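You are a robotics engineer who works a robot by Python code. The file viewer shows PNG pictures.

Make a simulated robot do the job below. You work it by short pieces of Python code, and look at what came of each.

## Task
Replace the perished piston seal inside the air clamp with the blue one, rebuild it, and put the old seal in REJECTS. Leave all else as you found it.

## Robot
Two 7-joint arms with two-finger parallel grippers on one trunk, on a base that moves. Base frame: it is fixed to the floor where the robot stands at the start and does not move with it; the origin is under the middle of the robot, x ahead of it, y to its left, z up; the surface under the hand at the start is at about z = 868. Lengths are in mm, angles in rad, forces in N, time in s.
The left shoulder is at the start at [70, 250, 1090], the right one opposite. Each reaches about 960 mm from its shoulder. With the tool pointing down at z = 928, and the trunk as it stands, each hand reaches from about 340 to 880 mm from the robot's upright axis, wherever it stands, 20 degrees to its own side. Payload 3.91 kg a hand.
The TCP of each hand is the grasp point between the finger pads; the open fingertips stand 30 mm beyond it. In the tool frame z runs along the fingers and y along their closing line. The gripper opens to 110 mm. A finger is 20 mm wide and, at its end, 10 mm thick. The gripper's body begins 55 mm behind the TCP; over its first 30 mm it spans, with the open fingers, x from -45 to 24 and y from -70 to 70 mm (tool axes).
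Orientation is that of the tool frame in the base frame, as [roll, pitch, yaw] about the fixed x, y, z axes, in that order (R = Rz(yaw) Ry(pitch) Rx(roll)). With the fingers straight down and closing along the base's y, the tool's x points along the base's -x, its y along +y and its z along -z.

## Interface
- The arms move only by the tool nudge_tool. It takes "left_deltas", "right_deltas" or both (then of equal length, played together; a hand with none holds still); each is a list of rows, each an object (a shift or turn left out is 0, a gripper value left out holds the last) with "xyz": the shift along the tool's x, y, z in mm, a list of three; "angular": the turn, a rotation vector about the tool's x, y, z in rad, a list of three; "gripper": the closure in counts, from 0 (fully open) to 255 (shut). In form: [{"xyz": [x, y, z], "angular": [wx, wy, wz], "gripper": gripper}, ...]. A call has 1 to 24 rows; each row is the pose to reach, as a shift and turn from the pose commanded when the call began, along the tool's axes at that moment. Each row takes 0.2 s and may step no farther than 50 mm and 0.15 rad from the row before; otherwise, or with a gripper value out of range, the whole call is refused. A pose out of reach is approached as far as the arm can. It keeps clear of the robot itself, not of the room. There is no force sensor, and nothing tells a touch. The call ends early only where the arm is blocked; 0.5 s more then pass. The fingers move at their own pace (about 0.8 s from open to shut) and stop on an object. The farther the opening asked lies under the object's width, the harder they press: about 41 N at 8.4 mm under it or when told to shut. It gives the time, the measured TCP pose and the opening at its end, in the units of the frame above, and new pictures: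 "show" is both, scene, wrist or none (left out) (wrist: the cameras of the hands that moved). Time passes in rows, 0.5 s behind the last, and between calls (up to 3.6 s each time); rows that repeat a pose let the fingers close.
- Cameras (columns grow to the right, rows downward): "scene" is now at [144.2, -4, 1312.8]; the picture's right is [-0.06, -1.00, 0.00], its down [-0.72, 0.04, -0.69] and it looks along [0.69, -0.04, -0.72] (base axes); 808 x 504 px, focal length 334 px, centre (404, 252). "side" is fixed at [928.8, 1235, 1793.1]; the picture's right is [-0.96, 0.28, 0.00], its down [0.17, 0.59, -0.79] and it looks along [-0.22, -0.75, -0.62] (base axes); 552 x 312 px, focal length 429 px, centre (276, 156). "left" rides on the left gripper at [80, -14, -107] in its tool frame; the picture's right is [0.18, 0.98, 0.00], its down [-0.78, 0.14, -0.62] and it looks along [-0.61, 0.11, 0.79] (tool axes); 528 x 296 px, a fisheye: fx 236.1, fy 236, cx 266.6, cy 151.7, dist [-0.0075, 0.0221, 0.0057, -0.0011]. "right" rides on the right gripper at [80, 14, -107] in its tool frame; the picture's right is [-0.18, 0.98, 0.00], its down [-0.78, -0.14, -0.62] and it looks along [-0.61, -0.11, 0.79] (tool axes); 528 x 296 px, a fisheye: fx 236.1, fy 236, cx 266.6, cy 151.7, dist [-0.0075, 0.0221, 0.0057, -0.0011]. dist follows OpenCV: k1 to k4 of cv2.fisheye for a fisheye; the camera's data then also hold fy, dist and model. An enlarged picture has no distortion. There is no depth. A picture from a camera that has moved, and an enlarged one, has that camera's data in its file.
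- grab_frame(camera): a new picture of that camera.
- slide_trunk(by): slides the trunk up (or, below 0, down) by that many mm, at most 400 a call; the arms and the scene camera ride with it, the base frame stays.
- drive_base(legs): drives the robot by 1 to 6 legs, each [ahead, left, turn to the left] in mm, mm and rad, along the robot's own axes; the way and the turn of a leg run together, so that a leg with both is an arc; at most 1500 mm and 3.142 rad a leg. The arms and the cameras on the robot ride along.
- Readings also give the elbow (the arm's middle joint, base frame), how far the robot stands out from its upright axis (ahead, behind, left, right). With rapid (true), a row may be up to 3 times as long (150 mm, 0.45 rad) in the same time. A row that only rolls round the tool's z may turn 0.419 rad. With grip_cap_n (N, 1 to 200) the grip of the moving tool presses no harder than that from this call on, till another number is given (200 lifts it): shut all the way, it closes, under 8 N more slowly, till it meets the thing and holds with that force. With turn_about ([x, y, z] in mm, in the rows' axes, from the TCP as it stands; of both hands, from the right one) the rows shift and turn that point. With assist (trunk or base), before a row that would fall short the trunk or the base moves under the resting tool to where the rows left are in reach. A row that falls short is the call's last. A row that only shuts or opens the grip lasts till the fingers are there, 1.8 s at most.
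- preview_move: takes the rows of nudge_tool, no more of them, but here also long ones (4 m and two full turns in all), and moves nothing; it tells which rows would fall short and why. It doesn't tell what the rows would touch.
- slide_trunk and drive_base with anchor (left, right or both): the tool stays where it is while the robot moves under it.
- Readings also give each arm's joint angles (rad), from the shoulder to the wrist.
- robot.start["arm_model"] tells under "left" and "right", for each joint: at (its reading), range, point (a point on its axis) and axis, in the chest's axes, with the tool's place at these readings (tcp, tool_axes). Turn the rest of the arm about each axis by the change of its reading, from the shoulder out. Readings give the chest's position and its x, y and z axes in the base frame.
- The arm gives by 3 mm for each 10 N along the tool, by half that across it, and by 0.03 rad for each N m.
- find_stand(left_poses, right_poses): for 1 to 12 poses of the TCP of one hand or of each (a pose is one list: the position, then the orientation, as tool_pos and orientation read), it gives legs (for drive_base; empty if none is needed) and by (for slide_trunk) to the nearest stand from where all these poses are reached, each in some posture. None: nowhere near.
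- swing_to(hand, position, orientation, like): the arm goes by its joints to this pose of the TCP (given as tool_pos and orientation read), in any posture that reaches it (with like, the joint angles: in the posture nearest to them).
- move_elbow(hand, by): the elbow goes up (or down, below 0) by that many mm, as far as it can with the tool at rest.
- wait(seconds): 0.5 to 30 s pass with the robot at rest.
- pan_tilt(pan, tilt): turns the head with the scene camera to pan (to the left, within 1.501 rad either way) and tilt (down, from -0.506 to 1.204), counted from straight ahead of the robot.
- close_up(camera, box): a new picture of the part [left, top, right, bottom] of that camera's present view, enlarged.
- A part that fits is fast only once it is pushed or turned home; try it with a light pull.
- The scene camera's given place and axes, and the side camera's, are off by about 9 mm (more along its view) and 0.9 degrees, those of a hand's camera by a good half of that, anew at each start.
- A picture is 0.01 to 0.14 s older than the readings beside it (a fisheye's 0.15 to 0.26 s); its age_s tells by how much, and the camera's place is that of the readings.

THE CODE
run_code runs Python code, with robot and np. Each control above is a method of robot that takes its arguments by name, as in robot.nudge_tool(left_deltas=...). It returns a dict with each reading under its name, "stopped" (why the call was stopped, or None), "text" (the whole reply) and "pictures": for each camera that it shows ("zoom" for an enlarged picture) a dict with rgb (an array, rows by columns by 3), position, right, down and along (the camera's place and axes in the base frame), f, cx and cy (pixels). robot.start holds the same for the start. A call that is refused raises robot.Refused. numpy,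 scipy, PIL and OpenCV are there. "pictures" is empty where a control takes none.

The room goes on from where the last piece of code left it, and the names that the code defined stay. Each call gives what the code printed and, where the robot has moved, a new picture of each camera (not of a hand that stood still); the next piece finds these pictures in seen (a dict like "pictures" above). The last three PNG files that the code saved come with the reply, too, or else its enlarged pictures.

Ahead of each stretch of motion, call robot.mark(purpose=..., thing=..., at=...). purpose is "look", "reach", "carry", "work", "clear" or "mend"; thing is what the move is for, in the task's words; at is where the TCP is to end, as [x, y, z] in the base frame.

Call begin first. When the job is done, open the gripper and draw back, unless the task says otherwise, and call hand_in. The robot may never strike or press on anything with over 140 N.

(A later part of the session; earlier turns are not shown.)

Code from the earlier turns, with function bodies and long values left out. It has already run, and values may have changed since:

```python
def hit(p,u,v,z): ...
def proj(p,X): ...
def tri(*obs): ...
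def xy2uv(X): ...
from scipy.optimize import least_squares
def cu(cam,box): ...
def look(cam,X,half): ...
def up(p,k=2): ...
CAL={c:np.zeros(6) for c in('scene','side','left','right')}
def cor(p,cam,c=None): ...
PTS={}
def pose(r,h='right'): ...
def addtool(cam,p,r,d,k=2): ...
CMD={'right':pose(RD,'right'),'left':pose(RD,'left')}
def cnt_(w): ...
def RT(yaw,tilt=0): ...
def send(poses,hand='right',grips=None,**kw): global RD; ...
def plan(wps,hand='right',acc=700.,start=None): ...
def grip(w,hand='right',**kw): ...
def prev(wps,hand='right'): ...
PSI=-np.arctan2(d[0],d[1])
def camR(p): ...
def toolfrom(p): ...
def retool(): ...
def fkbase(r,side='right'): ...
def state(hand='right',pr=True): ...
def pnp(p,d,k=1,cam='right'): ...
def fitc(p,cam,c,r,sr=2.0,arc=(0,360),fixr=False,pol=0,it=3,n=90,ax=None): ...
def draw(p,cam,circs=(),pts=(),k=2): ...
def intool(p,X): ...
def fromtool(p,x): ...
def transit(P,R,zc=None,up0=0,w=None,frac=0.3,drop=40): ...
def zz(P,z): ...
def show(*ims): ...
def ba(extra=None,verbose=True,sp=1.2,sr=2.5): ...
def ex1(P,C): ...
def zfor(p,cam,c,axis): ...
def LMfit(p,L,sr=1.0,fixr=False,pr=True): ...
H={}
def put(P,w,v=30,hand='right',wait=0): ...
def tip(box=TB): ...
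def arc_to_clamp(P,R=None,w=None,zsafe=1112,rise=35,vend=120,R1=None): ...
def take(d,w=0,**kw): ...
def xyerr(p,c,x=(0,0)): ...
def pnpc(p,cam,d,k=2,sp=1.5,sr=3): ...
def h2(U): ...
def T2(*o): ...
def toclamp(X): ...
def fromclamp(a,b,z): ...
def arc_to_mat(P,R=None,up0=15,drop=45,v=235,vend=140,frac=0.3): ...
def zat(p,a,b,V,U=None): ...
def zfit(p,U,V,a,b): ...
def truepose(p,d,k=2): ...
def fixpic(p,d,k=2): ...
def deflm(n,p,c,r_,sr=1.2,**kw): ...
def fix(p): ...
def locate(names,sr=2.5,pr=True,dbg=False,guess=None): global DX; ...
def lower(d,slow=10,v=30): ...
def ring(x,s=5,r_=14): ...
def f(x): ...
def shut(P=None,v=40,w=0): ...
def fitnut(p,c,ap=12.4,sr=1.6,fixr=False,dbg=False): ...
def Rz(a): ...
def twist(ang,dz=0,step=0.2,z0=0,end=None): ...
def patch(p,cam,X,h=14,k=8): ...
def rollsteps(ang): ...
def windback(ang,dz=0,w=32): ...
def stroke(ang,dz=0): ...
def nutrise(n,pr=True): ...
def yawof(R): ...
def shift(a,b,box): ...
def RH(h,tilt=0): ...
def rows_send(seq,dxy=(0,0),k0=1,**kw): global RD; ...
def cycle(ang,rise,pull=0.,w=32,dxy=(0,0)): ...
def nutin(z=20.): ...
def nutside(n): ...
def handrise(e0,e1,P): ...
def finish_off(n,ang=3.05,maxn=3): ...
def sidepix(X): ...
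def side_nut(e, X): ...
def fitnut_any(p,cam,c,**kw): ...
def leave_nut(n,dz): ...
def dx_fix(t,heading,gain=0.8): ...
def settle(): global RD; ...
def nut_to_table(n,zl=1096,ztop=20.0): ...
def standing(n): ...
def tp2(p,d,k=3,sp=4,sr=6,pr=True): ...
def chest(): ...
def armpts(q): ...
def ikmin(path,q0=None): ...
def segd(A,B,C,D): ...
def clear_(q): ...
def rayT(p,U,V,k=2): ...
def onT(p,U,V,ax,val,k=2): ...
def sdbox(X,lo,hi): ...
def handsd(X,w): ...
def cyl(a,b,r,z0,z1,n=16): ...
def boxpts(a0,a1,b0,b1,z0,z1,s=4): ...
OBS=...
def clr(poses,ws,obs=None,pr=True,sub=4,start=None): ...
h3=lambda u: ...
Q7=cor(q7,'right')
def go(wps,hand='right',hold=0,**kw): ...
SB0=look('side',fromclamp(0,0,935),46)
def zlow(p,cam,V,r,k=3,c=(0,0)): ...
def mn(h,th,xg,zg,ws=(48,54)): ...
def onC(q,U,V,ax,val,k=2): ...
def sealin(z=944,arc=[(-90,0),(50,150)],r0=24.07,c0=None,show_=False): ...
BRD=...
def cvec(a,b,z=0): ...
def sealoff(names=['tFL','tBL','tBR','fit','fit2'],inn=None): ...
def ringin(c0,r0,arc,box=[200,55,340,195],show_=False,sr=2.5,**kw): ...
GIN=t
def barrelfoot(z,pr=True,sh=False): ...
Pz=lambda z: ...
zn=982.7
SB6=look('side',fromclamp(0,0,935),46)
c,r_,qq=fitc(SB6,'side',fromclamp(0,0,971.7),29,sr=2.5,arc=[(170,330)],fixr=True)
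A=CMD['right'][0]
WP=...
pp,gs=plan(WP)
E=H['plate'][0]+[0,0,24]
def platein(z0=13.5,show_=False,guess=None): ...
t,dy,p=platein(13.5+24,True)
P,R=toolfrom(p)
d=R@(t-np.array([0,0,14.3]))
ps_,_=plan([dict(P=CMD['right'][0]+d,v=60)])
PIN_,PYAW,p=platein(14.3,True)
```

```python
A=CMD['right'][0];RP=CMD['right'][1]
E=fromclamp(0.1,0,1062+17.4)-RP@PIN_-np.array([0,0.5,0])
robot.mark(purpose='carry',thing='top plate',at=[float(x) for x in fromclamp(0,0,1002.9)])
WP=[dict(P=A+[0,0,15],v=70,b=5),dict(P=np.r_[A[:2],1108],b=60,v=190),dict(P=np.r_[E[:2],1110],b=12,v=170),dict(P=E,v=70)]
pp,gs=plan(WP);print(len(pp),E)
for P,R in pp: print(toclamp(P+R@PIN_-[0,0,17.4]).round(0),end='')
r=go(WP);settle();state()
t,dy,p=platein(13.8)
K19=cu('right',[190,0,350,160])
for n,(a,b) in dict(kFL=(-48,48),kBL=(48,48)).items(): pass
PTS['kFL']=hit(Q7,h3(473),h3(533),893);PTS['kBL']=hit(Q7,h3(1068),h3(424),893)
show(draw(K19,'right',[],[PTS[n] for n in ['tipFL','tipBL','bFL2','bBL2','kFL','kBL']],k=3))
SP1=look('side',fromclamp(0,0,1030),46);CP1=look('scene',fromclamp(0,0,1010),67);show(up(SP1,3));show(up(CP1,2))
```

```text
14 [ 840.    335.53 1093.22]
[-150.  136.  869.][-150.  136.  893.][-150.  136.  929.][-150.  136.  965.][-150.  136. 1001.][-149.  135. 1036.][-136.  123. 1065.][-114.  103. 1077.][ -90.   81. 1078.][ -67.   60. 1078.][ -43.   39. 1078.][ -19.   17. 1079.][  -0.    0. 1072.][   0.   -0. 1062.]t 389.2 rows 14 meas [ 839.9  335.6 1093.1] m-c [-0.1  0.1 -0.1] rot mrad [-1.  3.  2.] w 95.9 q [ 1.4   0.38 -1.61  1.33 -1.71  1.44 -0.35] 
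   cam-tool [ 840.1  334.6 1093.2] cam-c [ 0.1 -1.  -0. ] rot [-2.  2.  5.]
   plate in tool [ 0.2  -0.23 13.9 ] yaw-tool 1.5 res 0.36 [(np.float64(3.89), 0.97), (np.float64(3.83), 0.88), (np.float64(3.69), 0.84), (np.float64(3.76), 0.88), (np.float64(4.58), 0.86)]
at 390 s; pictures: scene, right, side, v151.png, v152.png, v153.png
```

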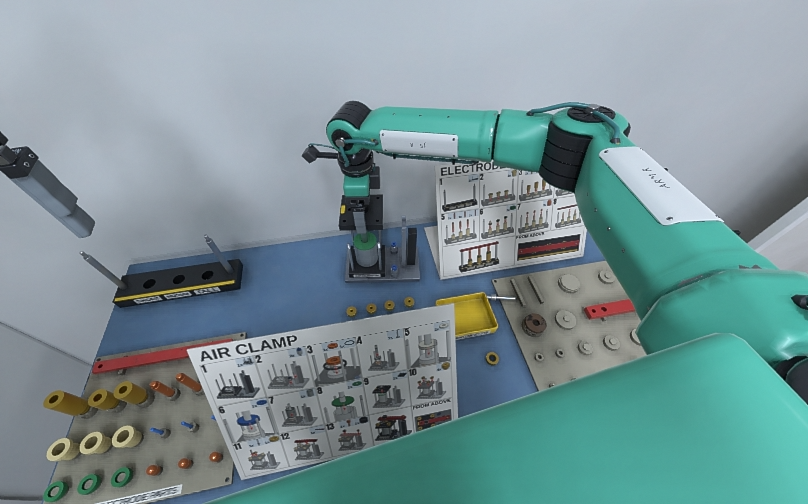

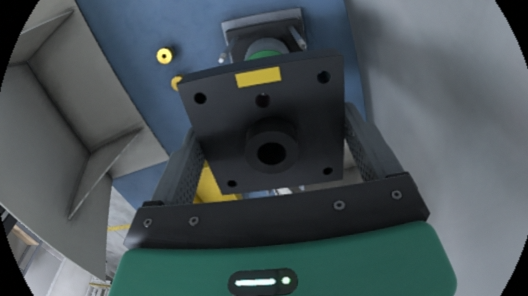

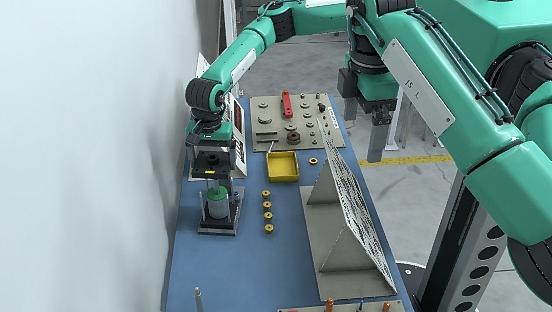

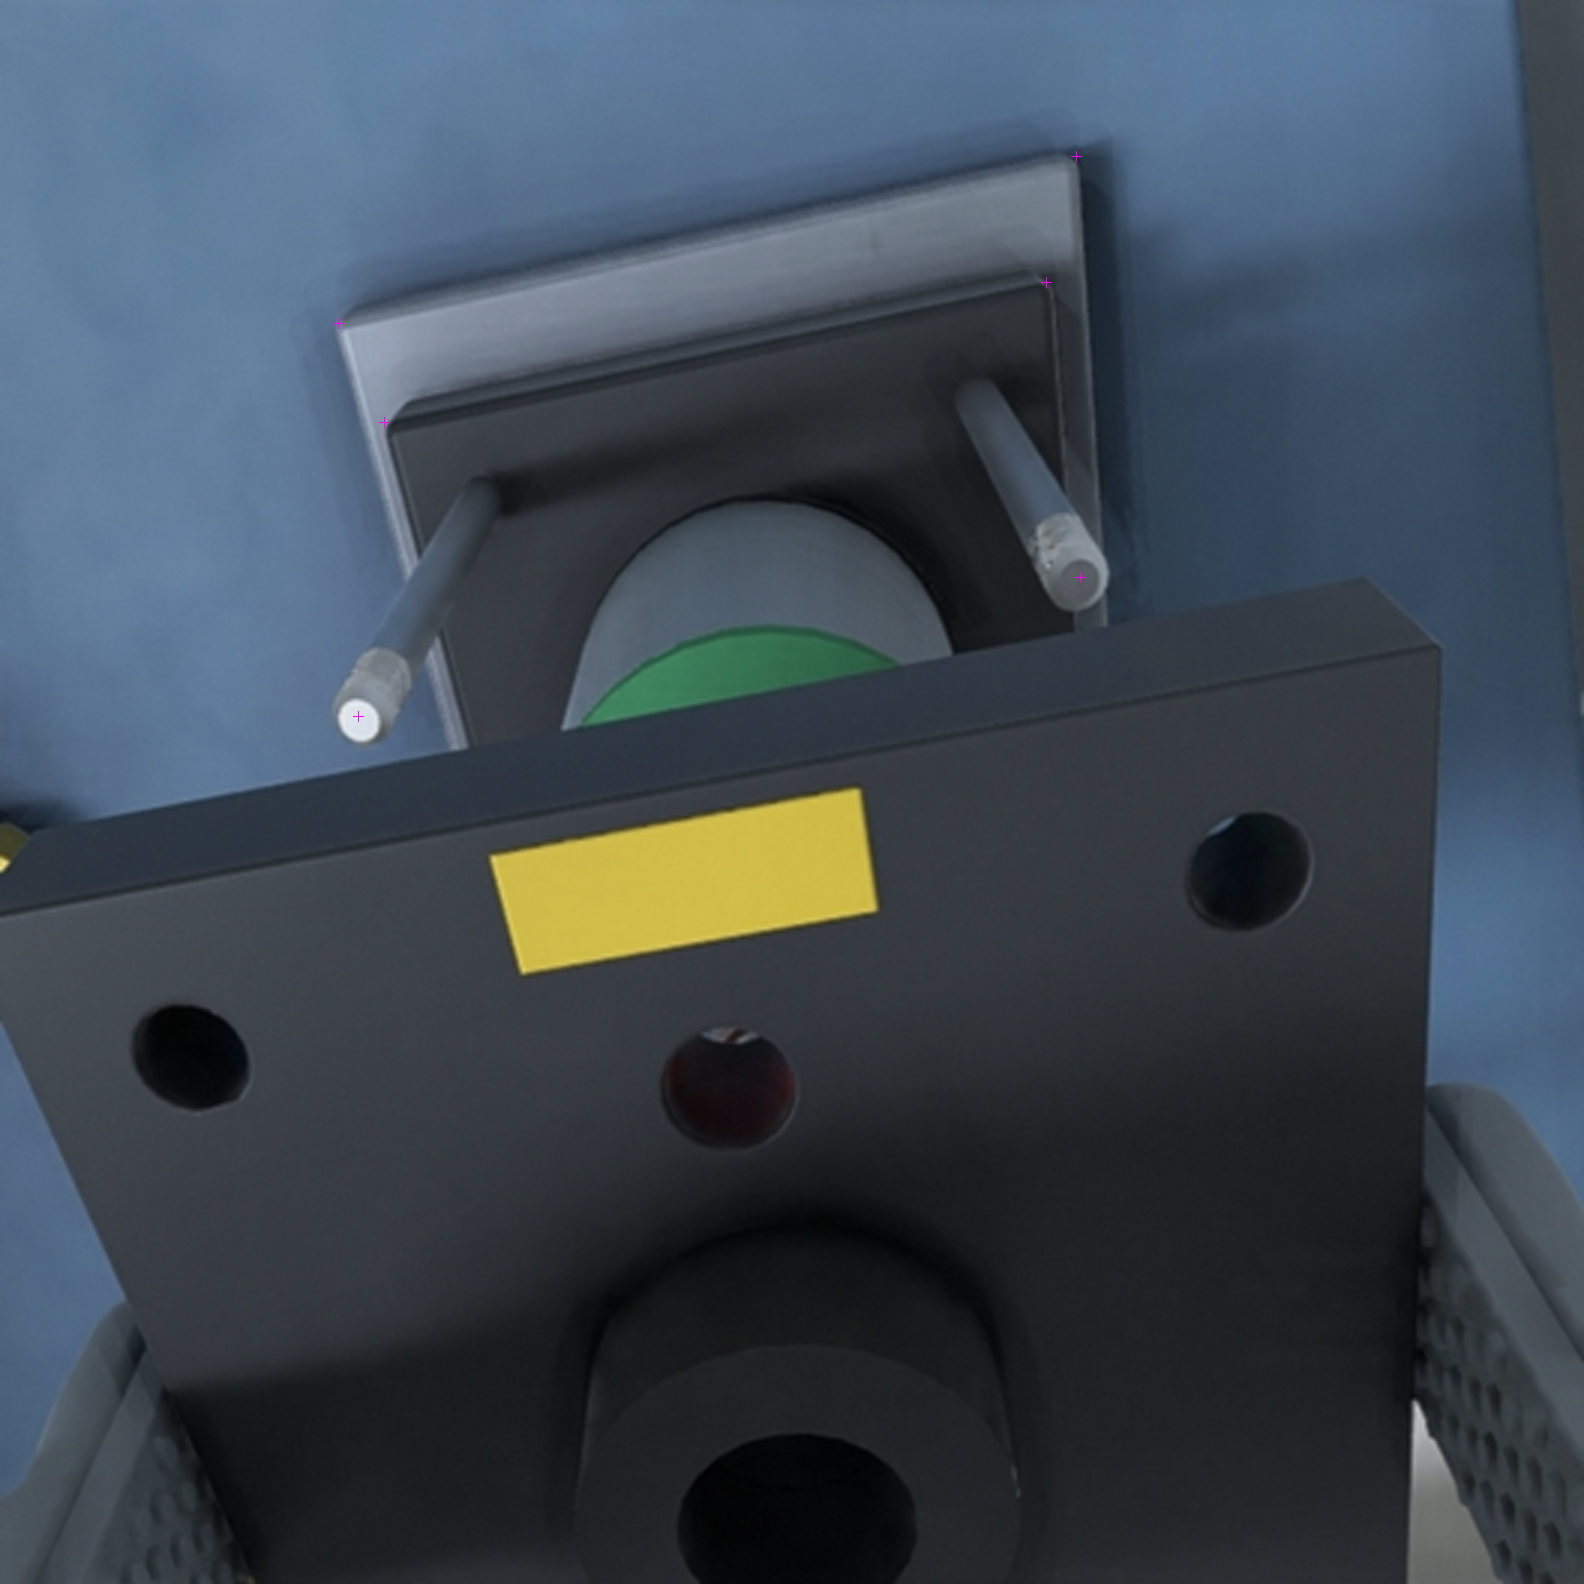

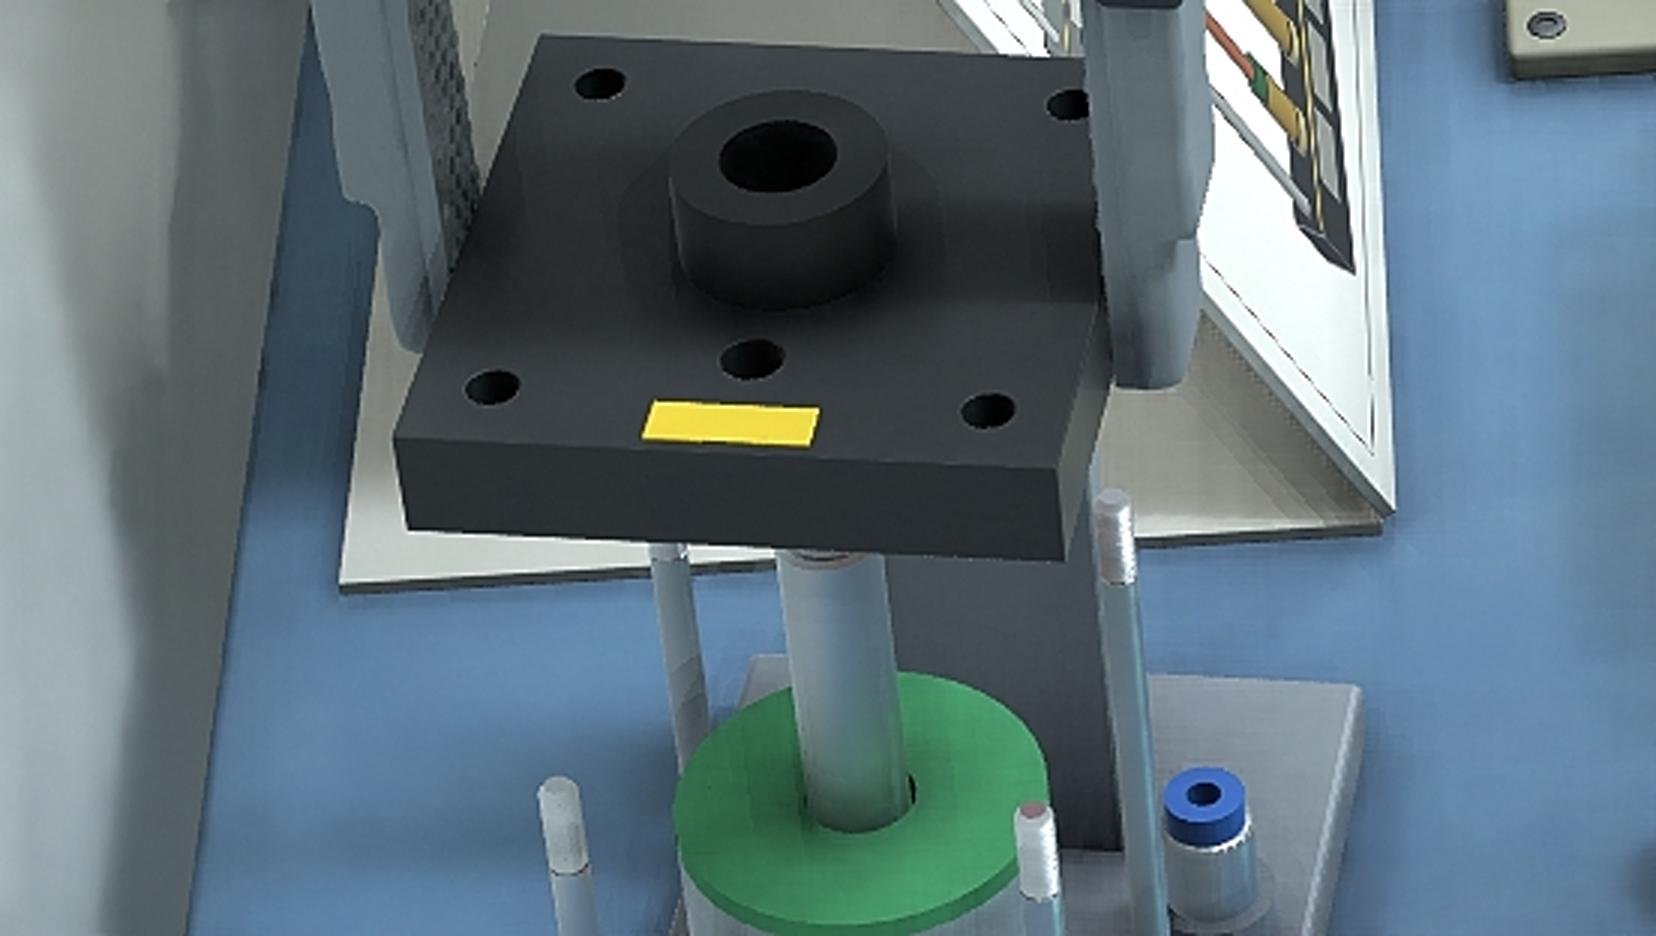

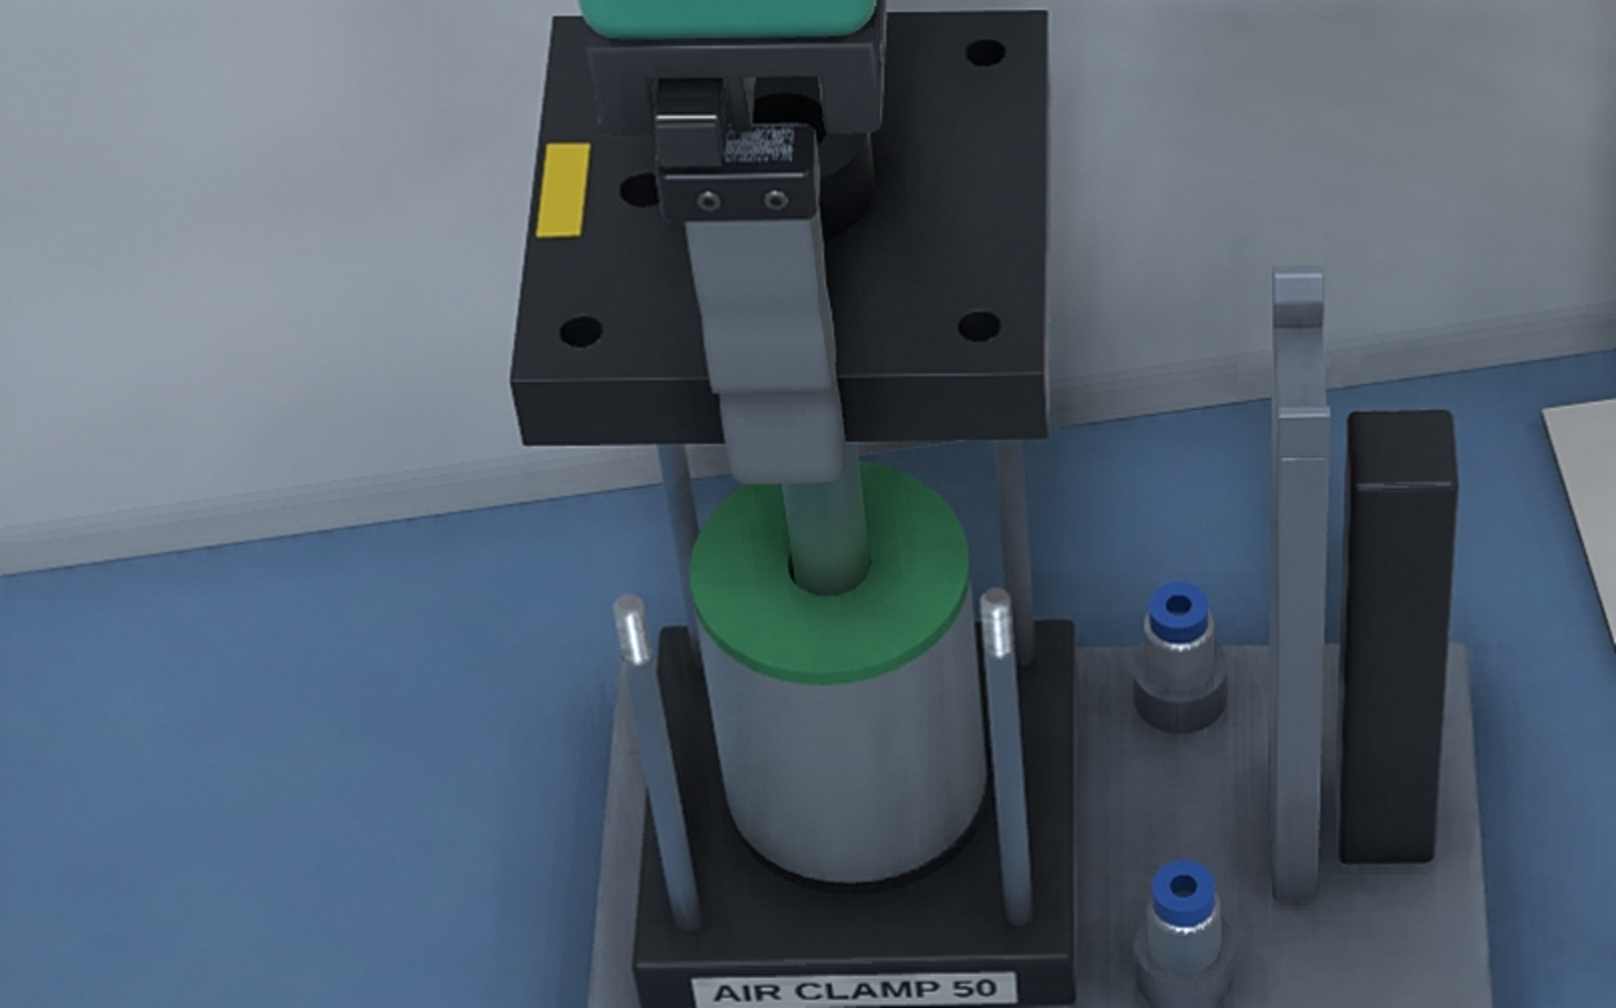

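```python
q19=tp2(K19,dict(tipFL=(358,721),tipBL=(1080,578),bFL2=(339,326),bBL2=(1077,158),kFL=(385,426),kBL=(1048,284)),k=3,sp=1.5,sr=2.5)
P,R=toolfrom(q19);print('plate',toclamp(P+R@t),'yaw',(yawof(R)+dy-np.pi/2-PSI)*1000)
sd=pnpc(SP1,'side',dict(tipFL=(1034,811),tipBL=(558,786),tipFR=(1110,500),fit=(1204,794)),k=3,sp=1,sr=1)
sc=pnpc(CP1,'scene',dict(tipFL=(628,601),tipFR=(995,594),fit=(1183,885),fit2=(1178,604)),k=2,sp=1.5,sr=2)
for n,a_,b_ in [('FL',(988,410),(580,331)),('FR',(1072,104),(979,326)),('BR',(600,83),(985,52))]:
    X,e=tri((sd,h3(a_[0]),h3(a_[1])),(sc,h2(b_[0]),h2(b_[1])));print(n,toclamp(X).round(2),e)
```

```text
true [ 840.16  334.67 1092.85] [   0.9    -1.42 1092.85] true-cmd [ 0.16 -0.85 -0.37] rot [-0.5  2.7  2.8] rms 0.28
{'tipFL': [0.0, -0.5], 'tipBL': [0.3, 0.6], 'bFL2': [-0.0, 0.2], 'bBL2': [0.0, -0.0], 'kFL': [-0.1, -0.2], 'kBL': [-0.4, -0.1]}
plate [   0.64   -1.24 1078.96] yaw 0.2729958648622355
pnp [ 0.3  0.3  0.1  0.  -0.3 -0.1] rms px 0.5
pnp [ 0.8  1.6  3.   0.3 -1.6 -0.6] rms px 0.66
FL [ -35.38   35.19 1080.19] [0.41, 0.41]
FR [ -35.51  -36.77 1080.04] [0.48, 0.48]
BR [  36.53  -36.66 1079.98] [0.56, 0.56]
at 390 s; pictures: none, as the robot has not moved
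```

```python
robot.mark(purpose='work',thing='top plate',at=[float(x) for x in fromclamp(0,0,1002.9)])
C0=CMD['right'][0]+cvec(-0.5,1.0)
r=go([dict(P=C0+[0,0,-6],v=40,b=2),dict(P=C0+[0,0,-33],v=55)]);settle();state()
SD_FIX=np.array([0.3,0.3,0.1,0,-0.3,-0.1])
def plate_ext(zt):
    sd=look('side',fromclamp(0,0,1030),46);sc=look('scene',fromclamp(0,0,1010),67)
    # local correction of the scene picture by the two fittings
    obs=[]
    for n in ['fit','fit2']:
        c,r_,qq=fitc(sc,'scene',PTS[n],2.7,sr=1.5,pol=1);obs.append((n,tuple((proj(cor(sc,'scene'),c)[0]+.5)*2-.5)))
    return sd,sc
SP2=look('side',fromclamp(0,0,1030),46);CP2=look('scene',fromclamp(0,0,1010),67);K20=cu('right',[190,0,350,160])
show(draw(K20,'right',[],[PTS[n] for n in ['tipFL','tipBL','bFL2','bBL2','kFL','kBL']],k=3));show(up(SP2,3));show(up(CP2,2))
```

```text
t 390.8 rows 4 meas [ 840.5  338.5 1059.5] m-c [ 0.6  1.9 -0.7] rot mrad [-3.  3.  2.] w 95.9 q [ 1.36  0.35 -1.62  1.29 -1.74  1.39 -0.36] 
   cam-tool [ 840.9  337.7 1060.4] cam-c [1.  1.1 0.1] rot [-3.  2.  5.]
at 391 s; pictures: scene, right, side, v154.png, v155.png, v156.png
```

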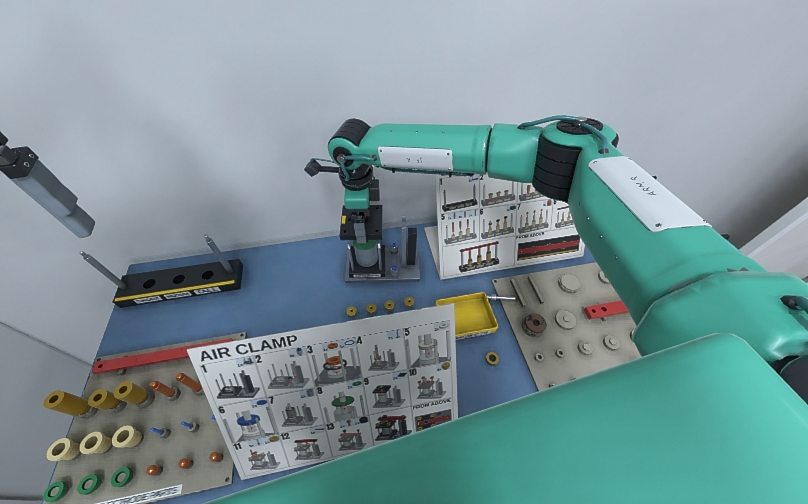

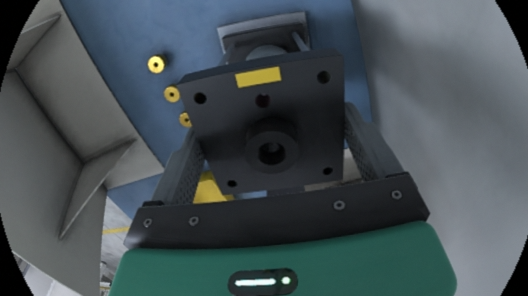

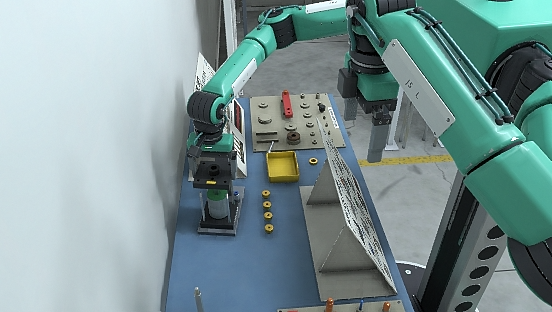

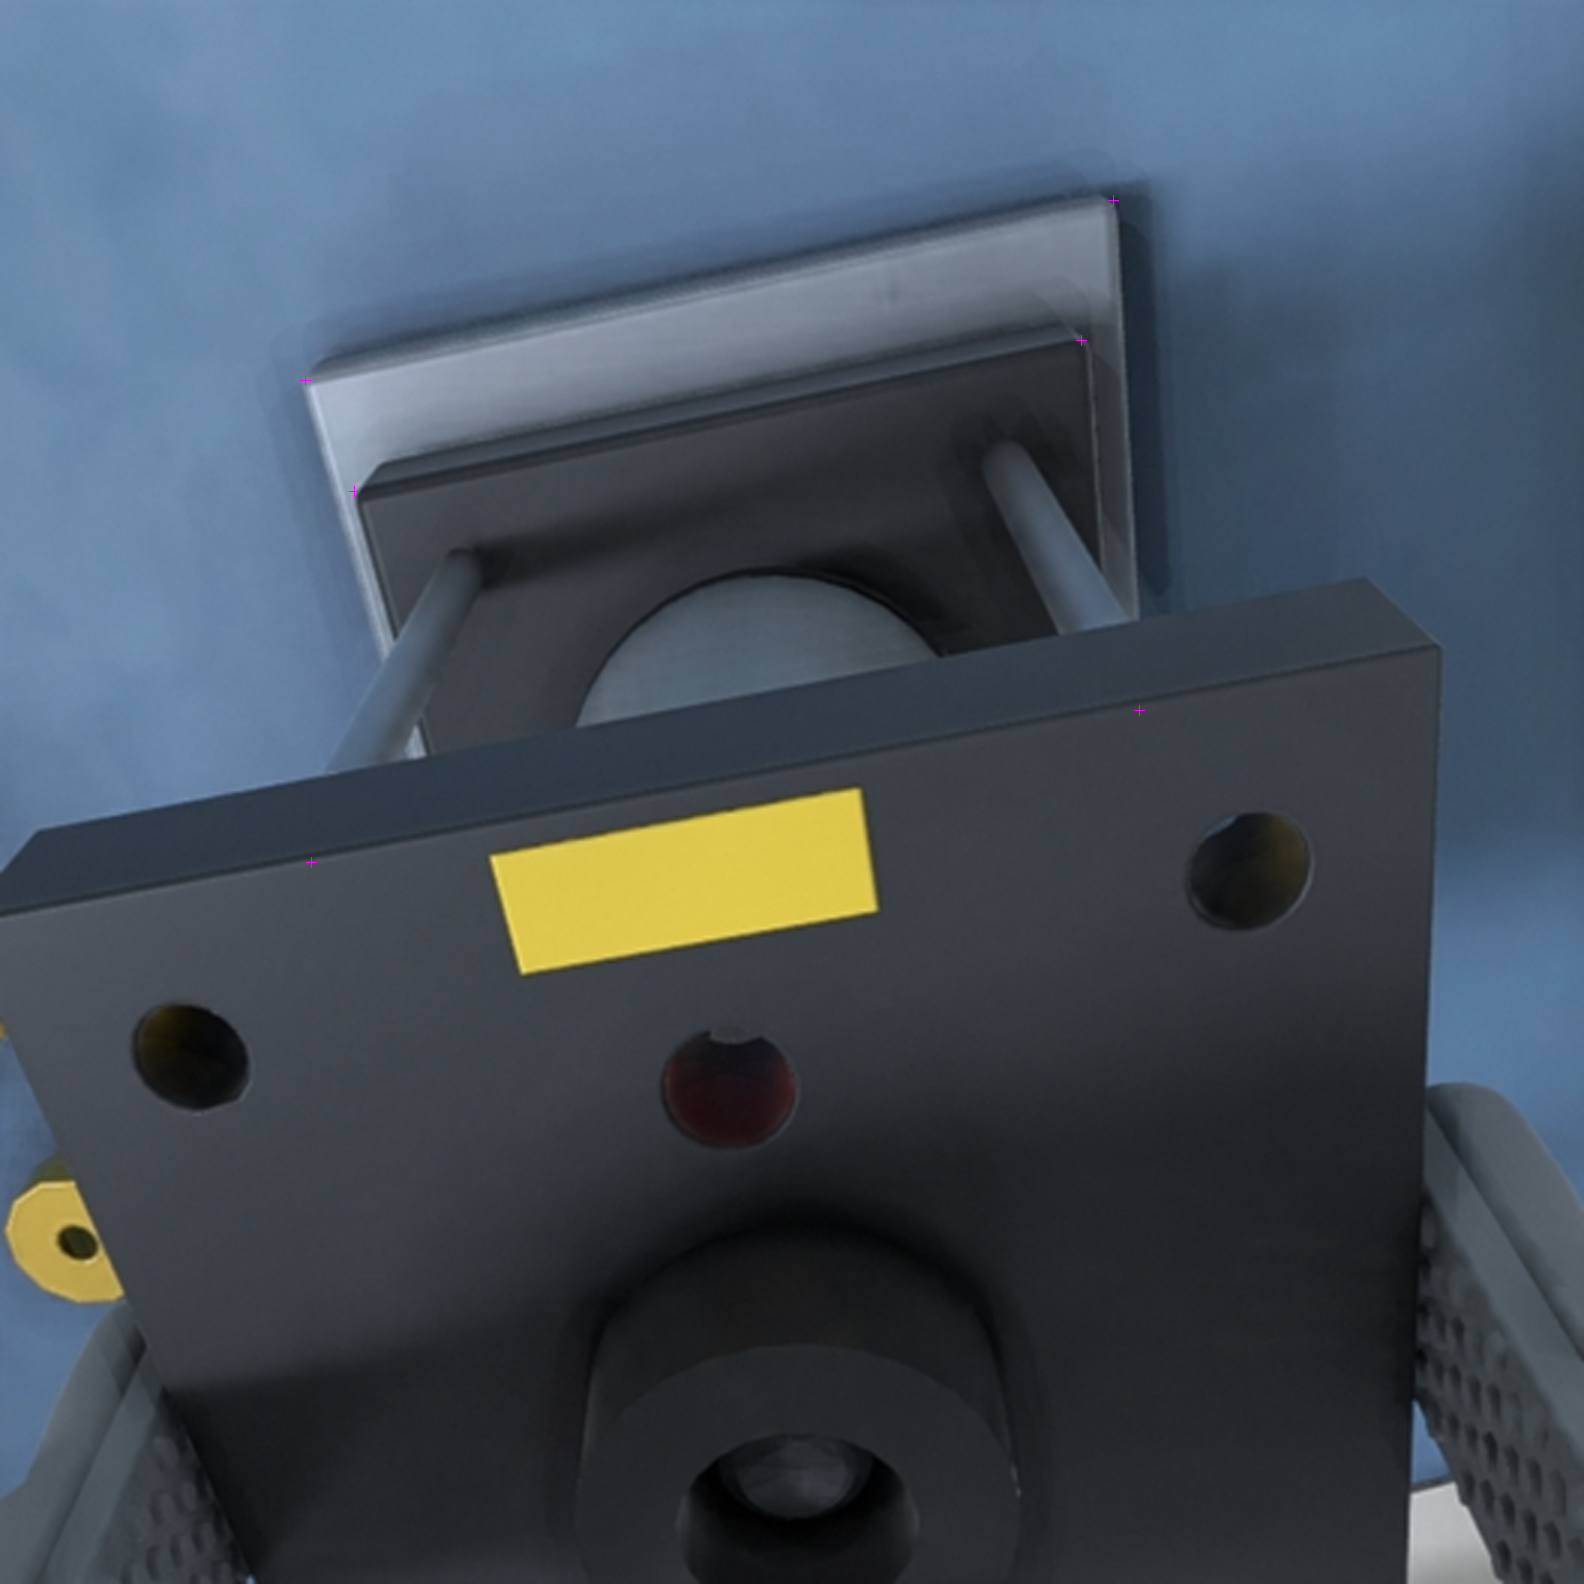

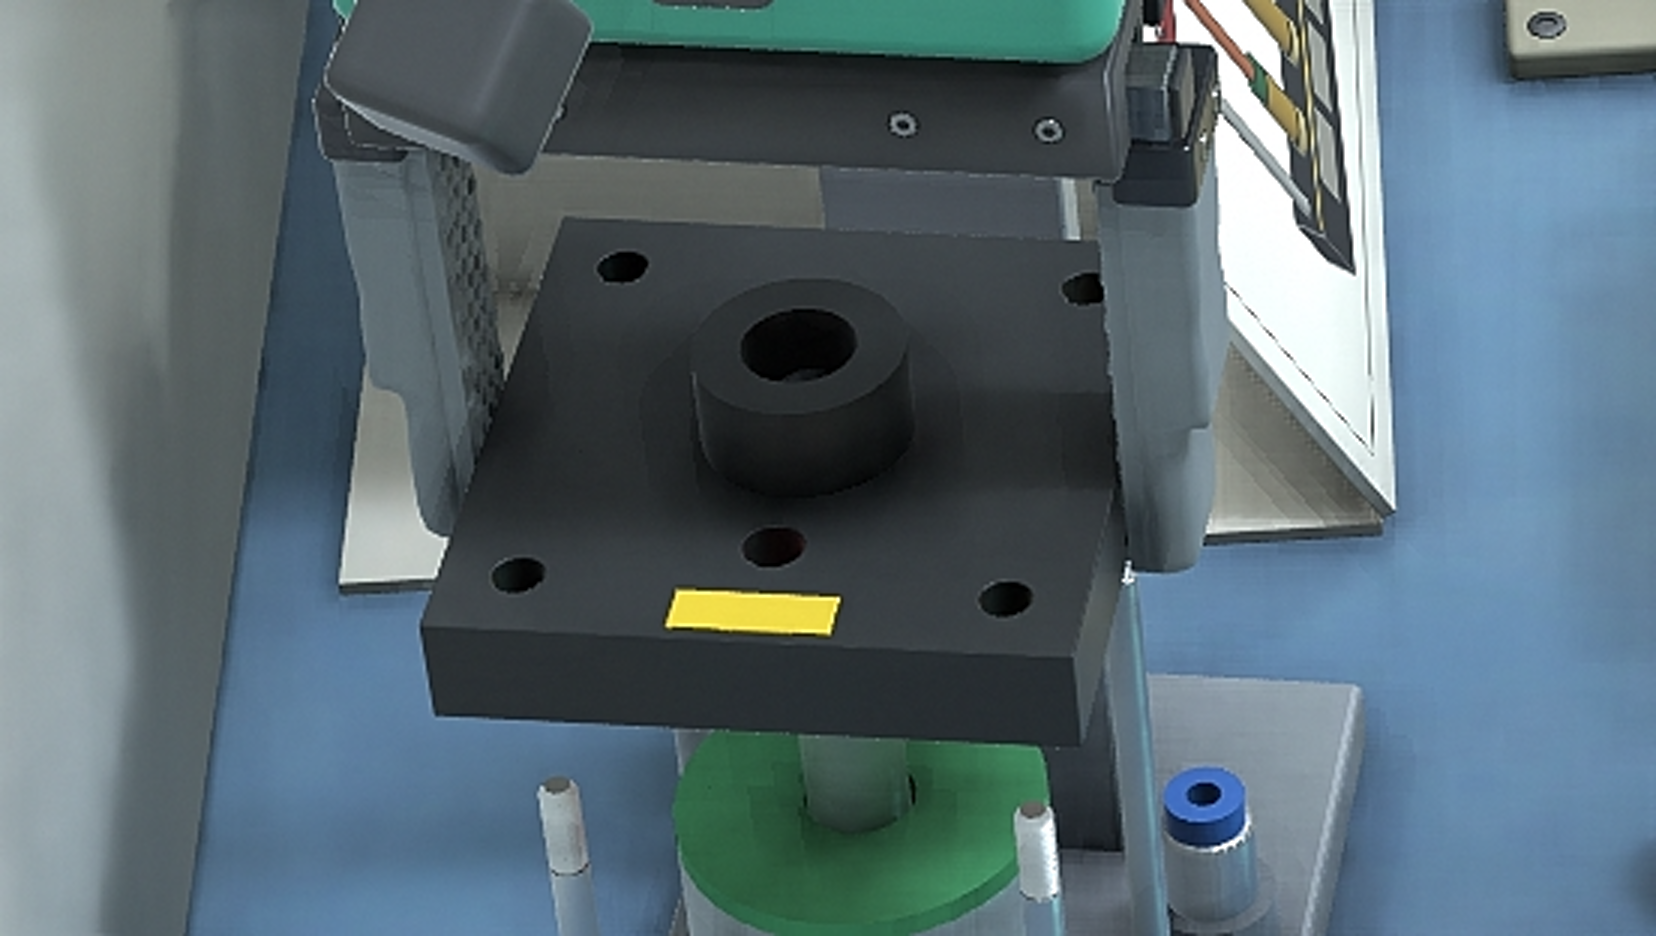

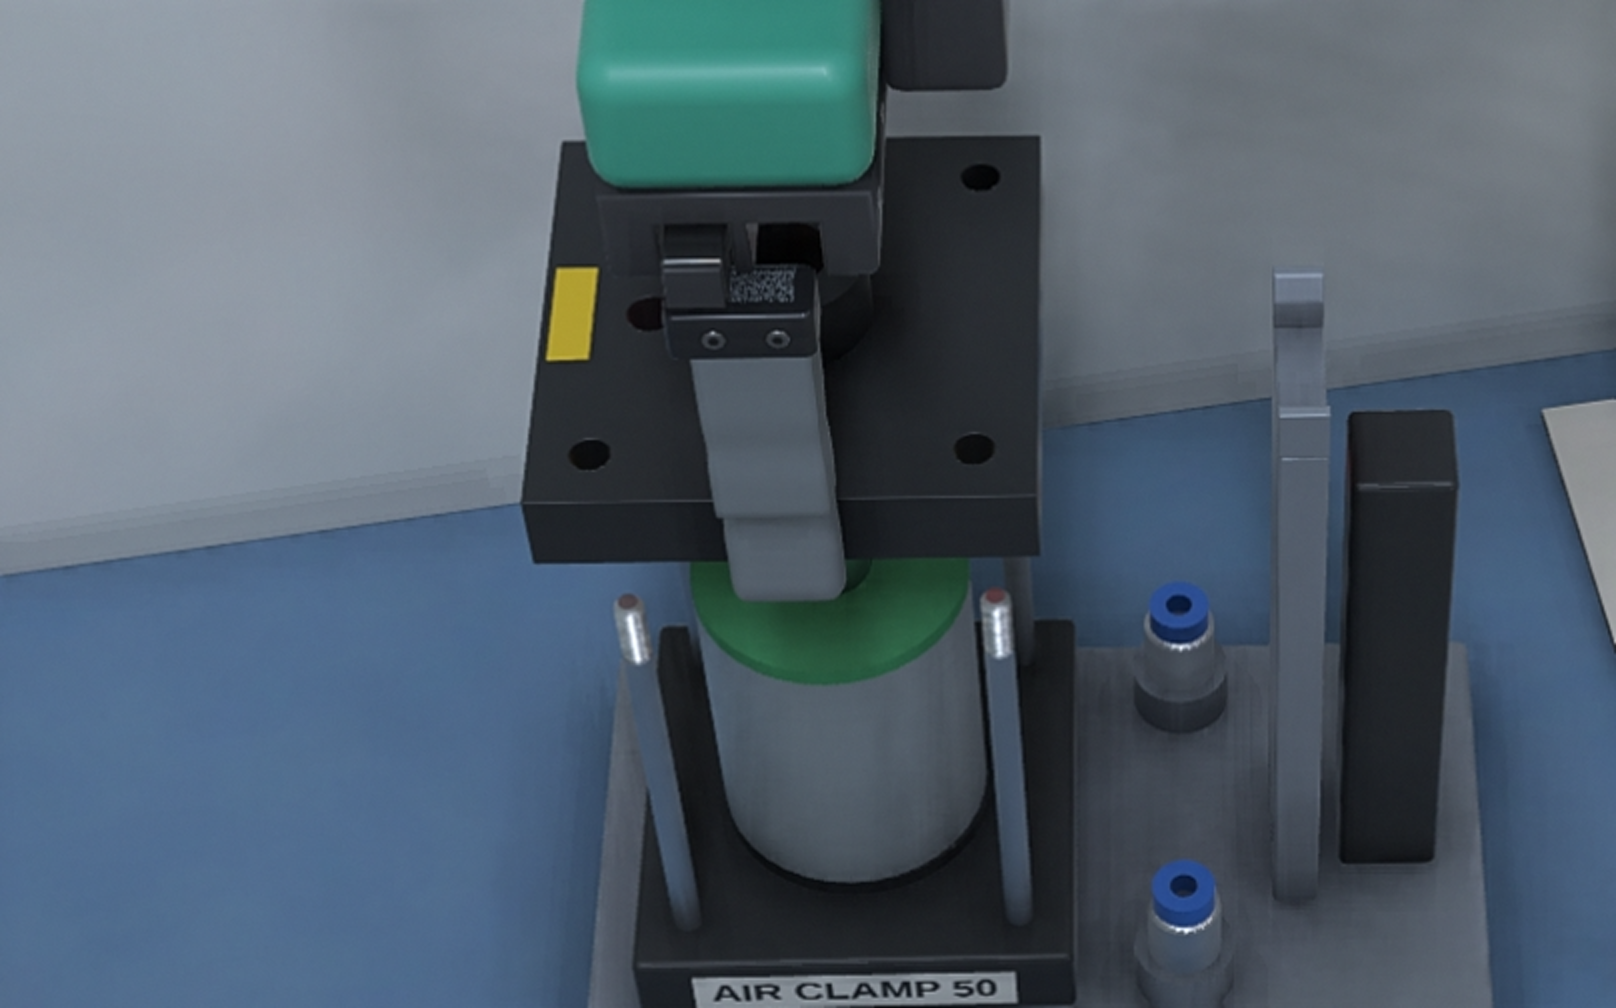

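```python
for n,a_,b_ in [('FL',(1005,598),(589,454)),('FR',(1087,288),(974,448)),('BR',(622,266),(980,177))]:
    X,e=tri((sd,h3(a_[0]),h3(a_[1])),(sc,h2(b_[0]),h2(b_[1])));print(n,toclamp(X).round(2),e)
q20=tp2(K20,dict(bFL2=(306,383),bBL2=(1114,201),kFL=(355,494),kBL=(1083,341)),k=3,sp=1.5,sr=2.5)
P,R=toolfrom(q20);print('plate',toclamp(P+R@t),'yaw',(yawof(R)+dy-np.pi/2-PSI)*1000)
```

```text
FL [ -35.63   37.89 1046.86] [0.32, 0.32]
FR [ -35.73  -34.01 1046.8 ] [0.3, 0.3]
BR [  36.25  -33.92 1046.72] [0.51, 0.51]
true [ 840.78  337.96 1060.24] [   0.31    1.87 1060.24] true-cmd [0.89 1.33 0.02] rot [-2.7  1.7  3.8] rms 0.11
{'bFL2': [-0.1, -0.1], 'bBL2': [0.2, 0.1], 'kFL': [0.0, -0.2], 'kBL': [-0.1, 0.1]}
plate [   0.07    2.03 1046.34] yaw 1.3205628295243632
at 391 s; pictures: none, as the robot has not moved
```

```python
r=send([(CMD['right'][0]+cvec(-0.1,-1.8,-1.0),RP)]);settle();state()
def plate_tri(zt):
    s1=look('side',fromclamp(0,0,1030),46);s2=look('scene',fromclamp(0,0,1010),67)
    a=dict(sd);a['rgb']=s1['rgb'];b=dict(sc);b['rgb']=s2['rgb'];Z=np.zeros(6);old=(CAL['side'],CAL['scene']);CAL['side']=Z;CAL['scene']=Z;out=[]
    try:
        for l in [(-36,36),(36,-36)]:
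            c1,_,q1=fitc(a,'side',fromclamp(*l,zt),3.8,sr=2.6,pol=1,fixr=True);c2,_,q2=fitc(b,'scene',fromclamp(*l,zt),3.8,sr=2.6,pol=1,fixr=True)
            X,e=tri((a,*proj(a,c1)[0]),(b,*proj(b,c2)[0]));out.append(toclamp(X)-[*l,0]);print('  ',out[-1].round(2),e,round(q1,2),round(q2,2))
    finally: CAL['side'],CAL['scene']=old
    return np.mean(out,0),s1
X,s1=plate_tri(1045.8)
```

```text
t 391.9 rows 1 meas [ 840.1  337.5 1059.3] m-c [0.9 2.5 0.1] rot mrad [-3.  3.  2.] w 95.9 q [ 1.35  0.36 -1.62  1.3  -1.74  1.39 -0.36] 
   cam-tool [ 840.2  335.6 1059.4] cam-c [1.  0.6 0.2] rot [-3.  1.  4.]
   [   0.39   -0.14 1045.85] [0.29, 0.29] 0.62 0.87
   [   0.32    0.11 1045.71] [0.39, 0.39] 0.61 0.78
at 392 s; pictures: scene, side, 903_zoom.png, 905_zoom.png
```

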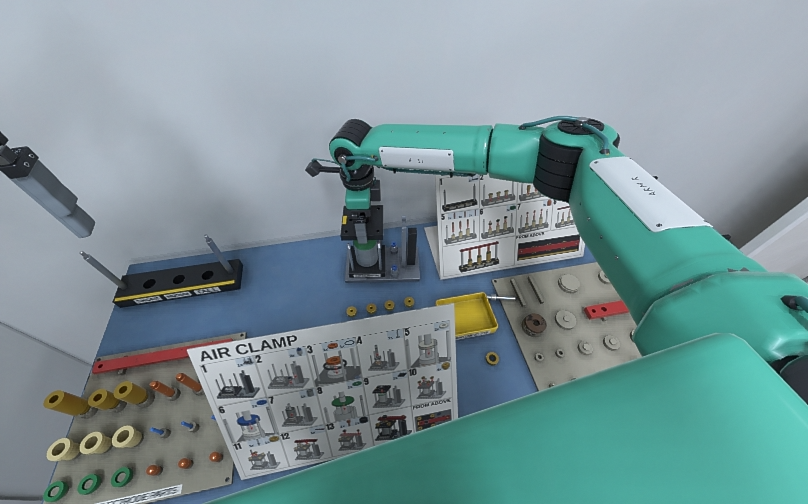

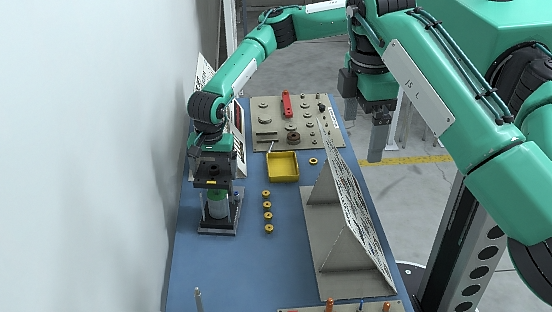

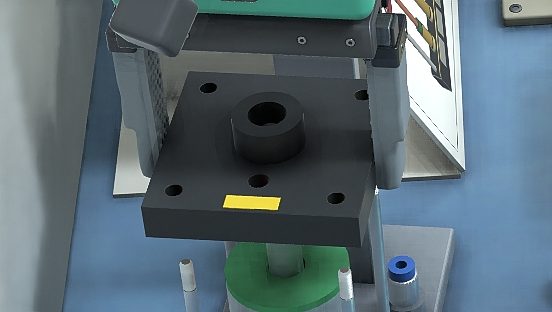

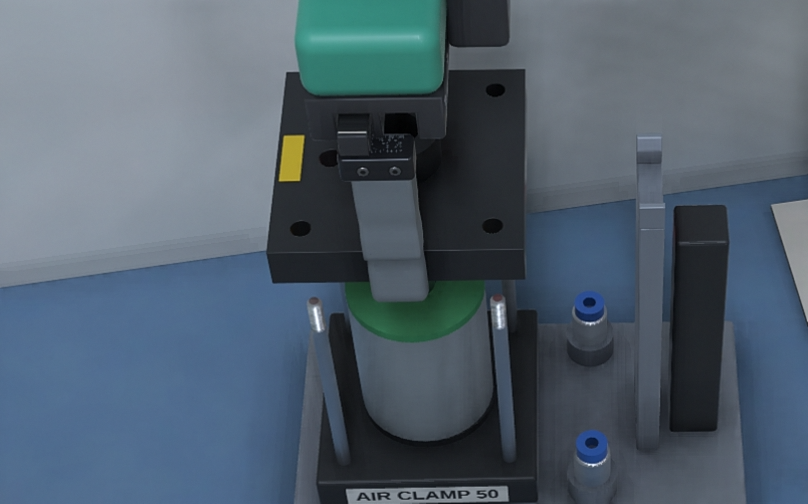

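```python
C0=CMD['right'][0]+cvec(-0.2,0)
r=go([dict(P=C0+[0,0,-8],v=24,b=1),dict(P=C0+[0,0,-21],v=40,b=1),dict(P=C0+[0,0,-32],v=22)])
lag=r['right_tool_pos'][2]-CMD['right'][0][2]
if lag<2:
    r=go([dict(P=C0+[0,0,-52],v=45,b=1),dict(P=C0+[0,0,-60],v=18)])
settle();state()
t,dy,p=platein(13.8) if False else (t,dy,p)
K21=cu('right',[170,20,370,220]);SP3=look('side',fromclamp(0,0,960),46);show(up(K21,3));show(up(SP3,3))
```

```text
t 394.3 rows 7 meas [ 839.2  336.6 1026. ] m-c [ 0.2  1.5 -1.2] rot mrad [-3.  3.  2.] w 95.9 q [ 1.31  0.35 -1.64  1.26 -1.76  1.35 -0.37] 
t 395.6 rows 6 meas [ 839.   337.1 1002.2] m-c [0. 2. 3.] rot mrad [-6. -2.  2.] w 95.9 q [ 1.28  0.33 -1.66  1.22 -1.78  1.31 -0.38] 
   cam-tool [ 841.6  336.3 1001.1] cam-c [2.7 1.2 1.8] rot [-3.  0.  6.]
at 396 s; pictures: scene, right, side, v157.png, v158.png
```

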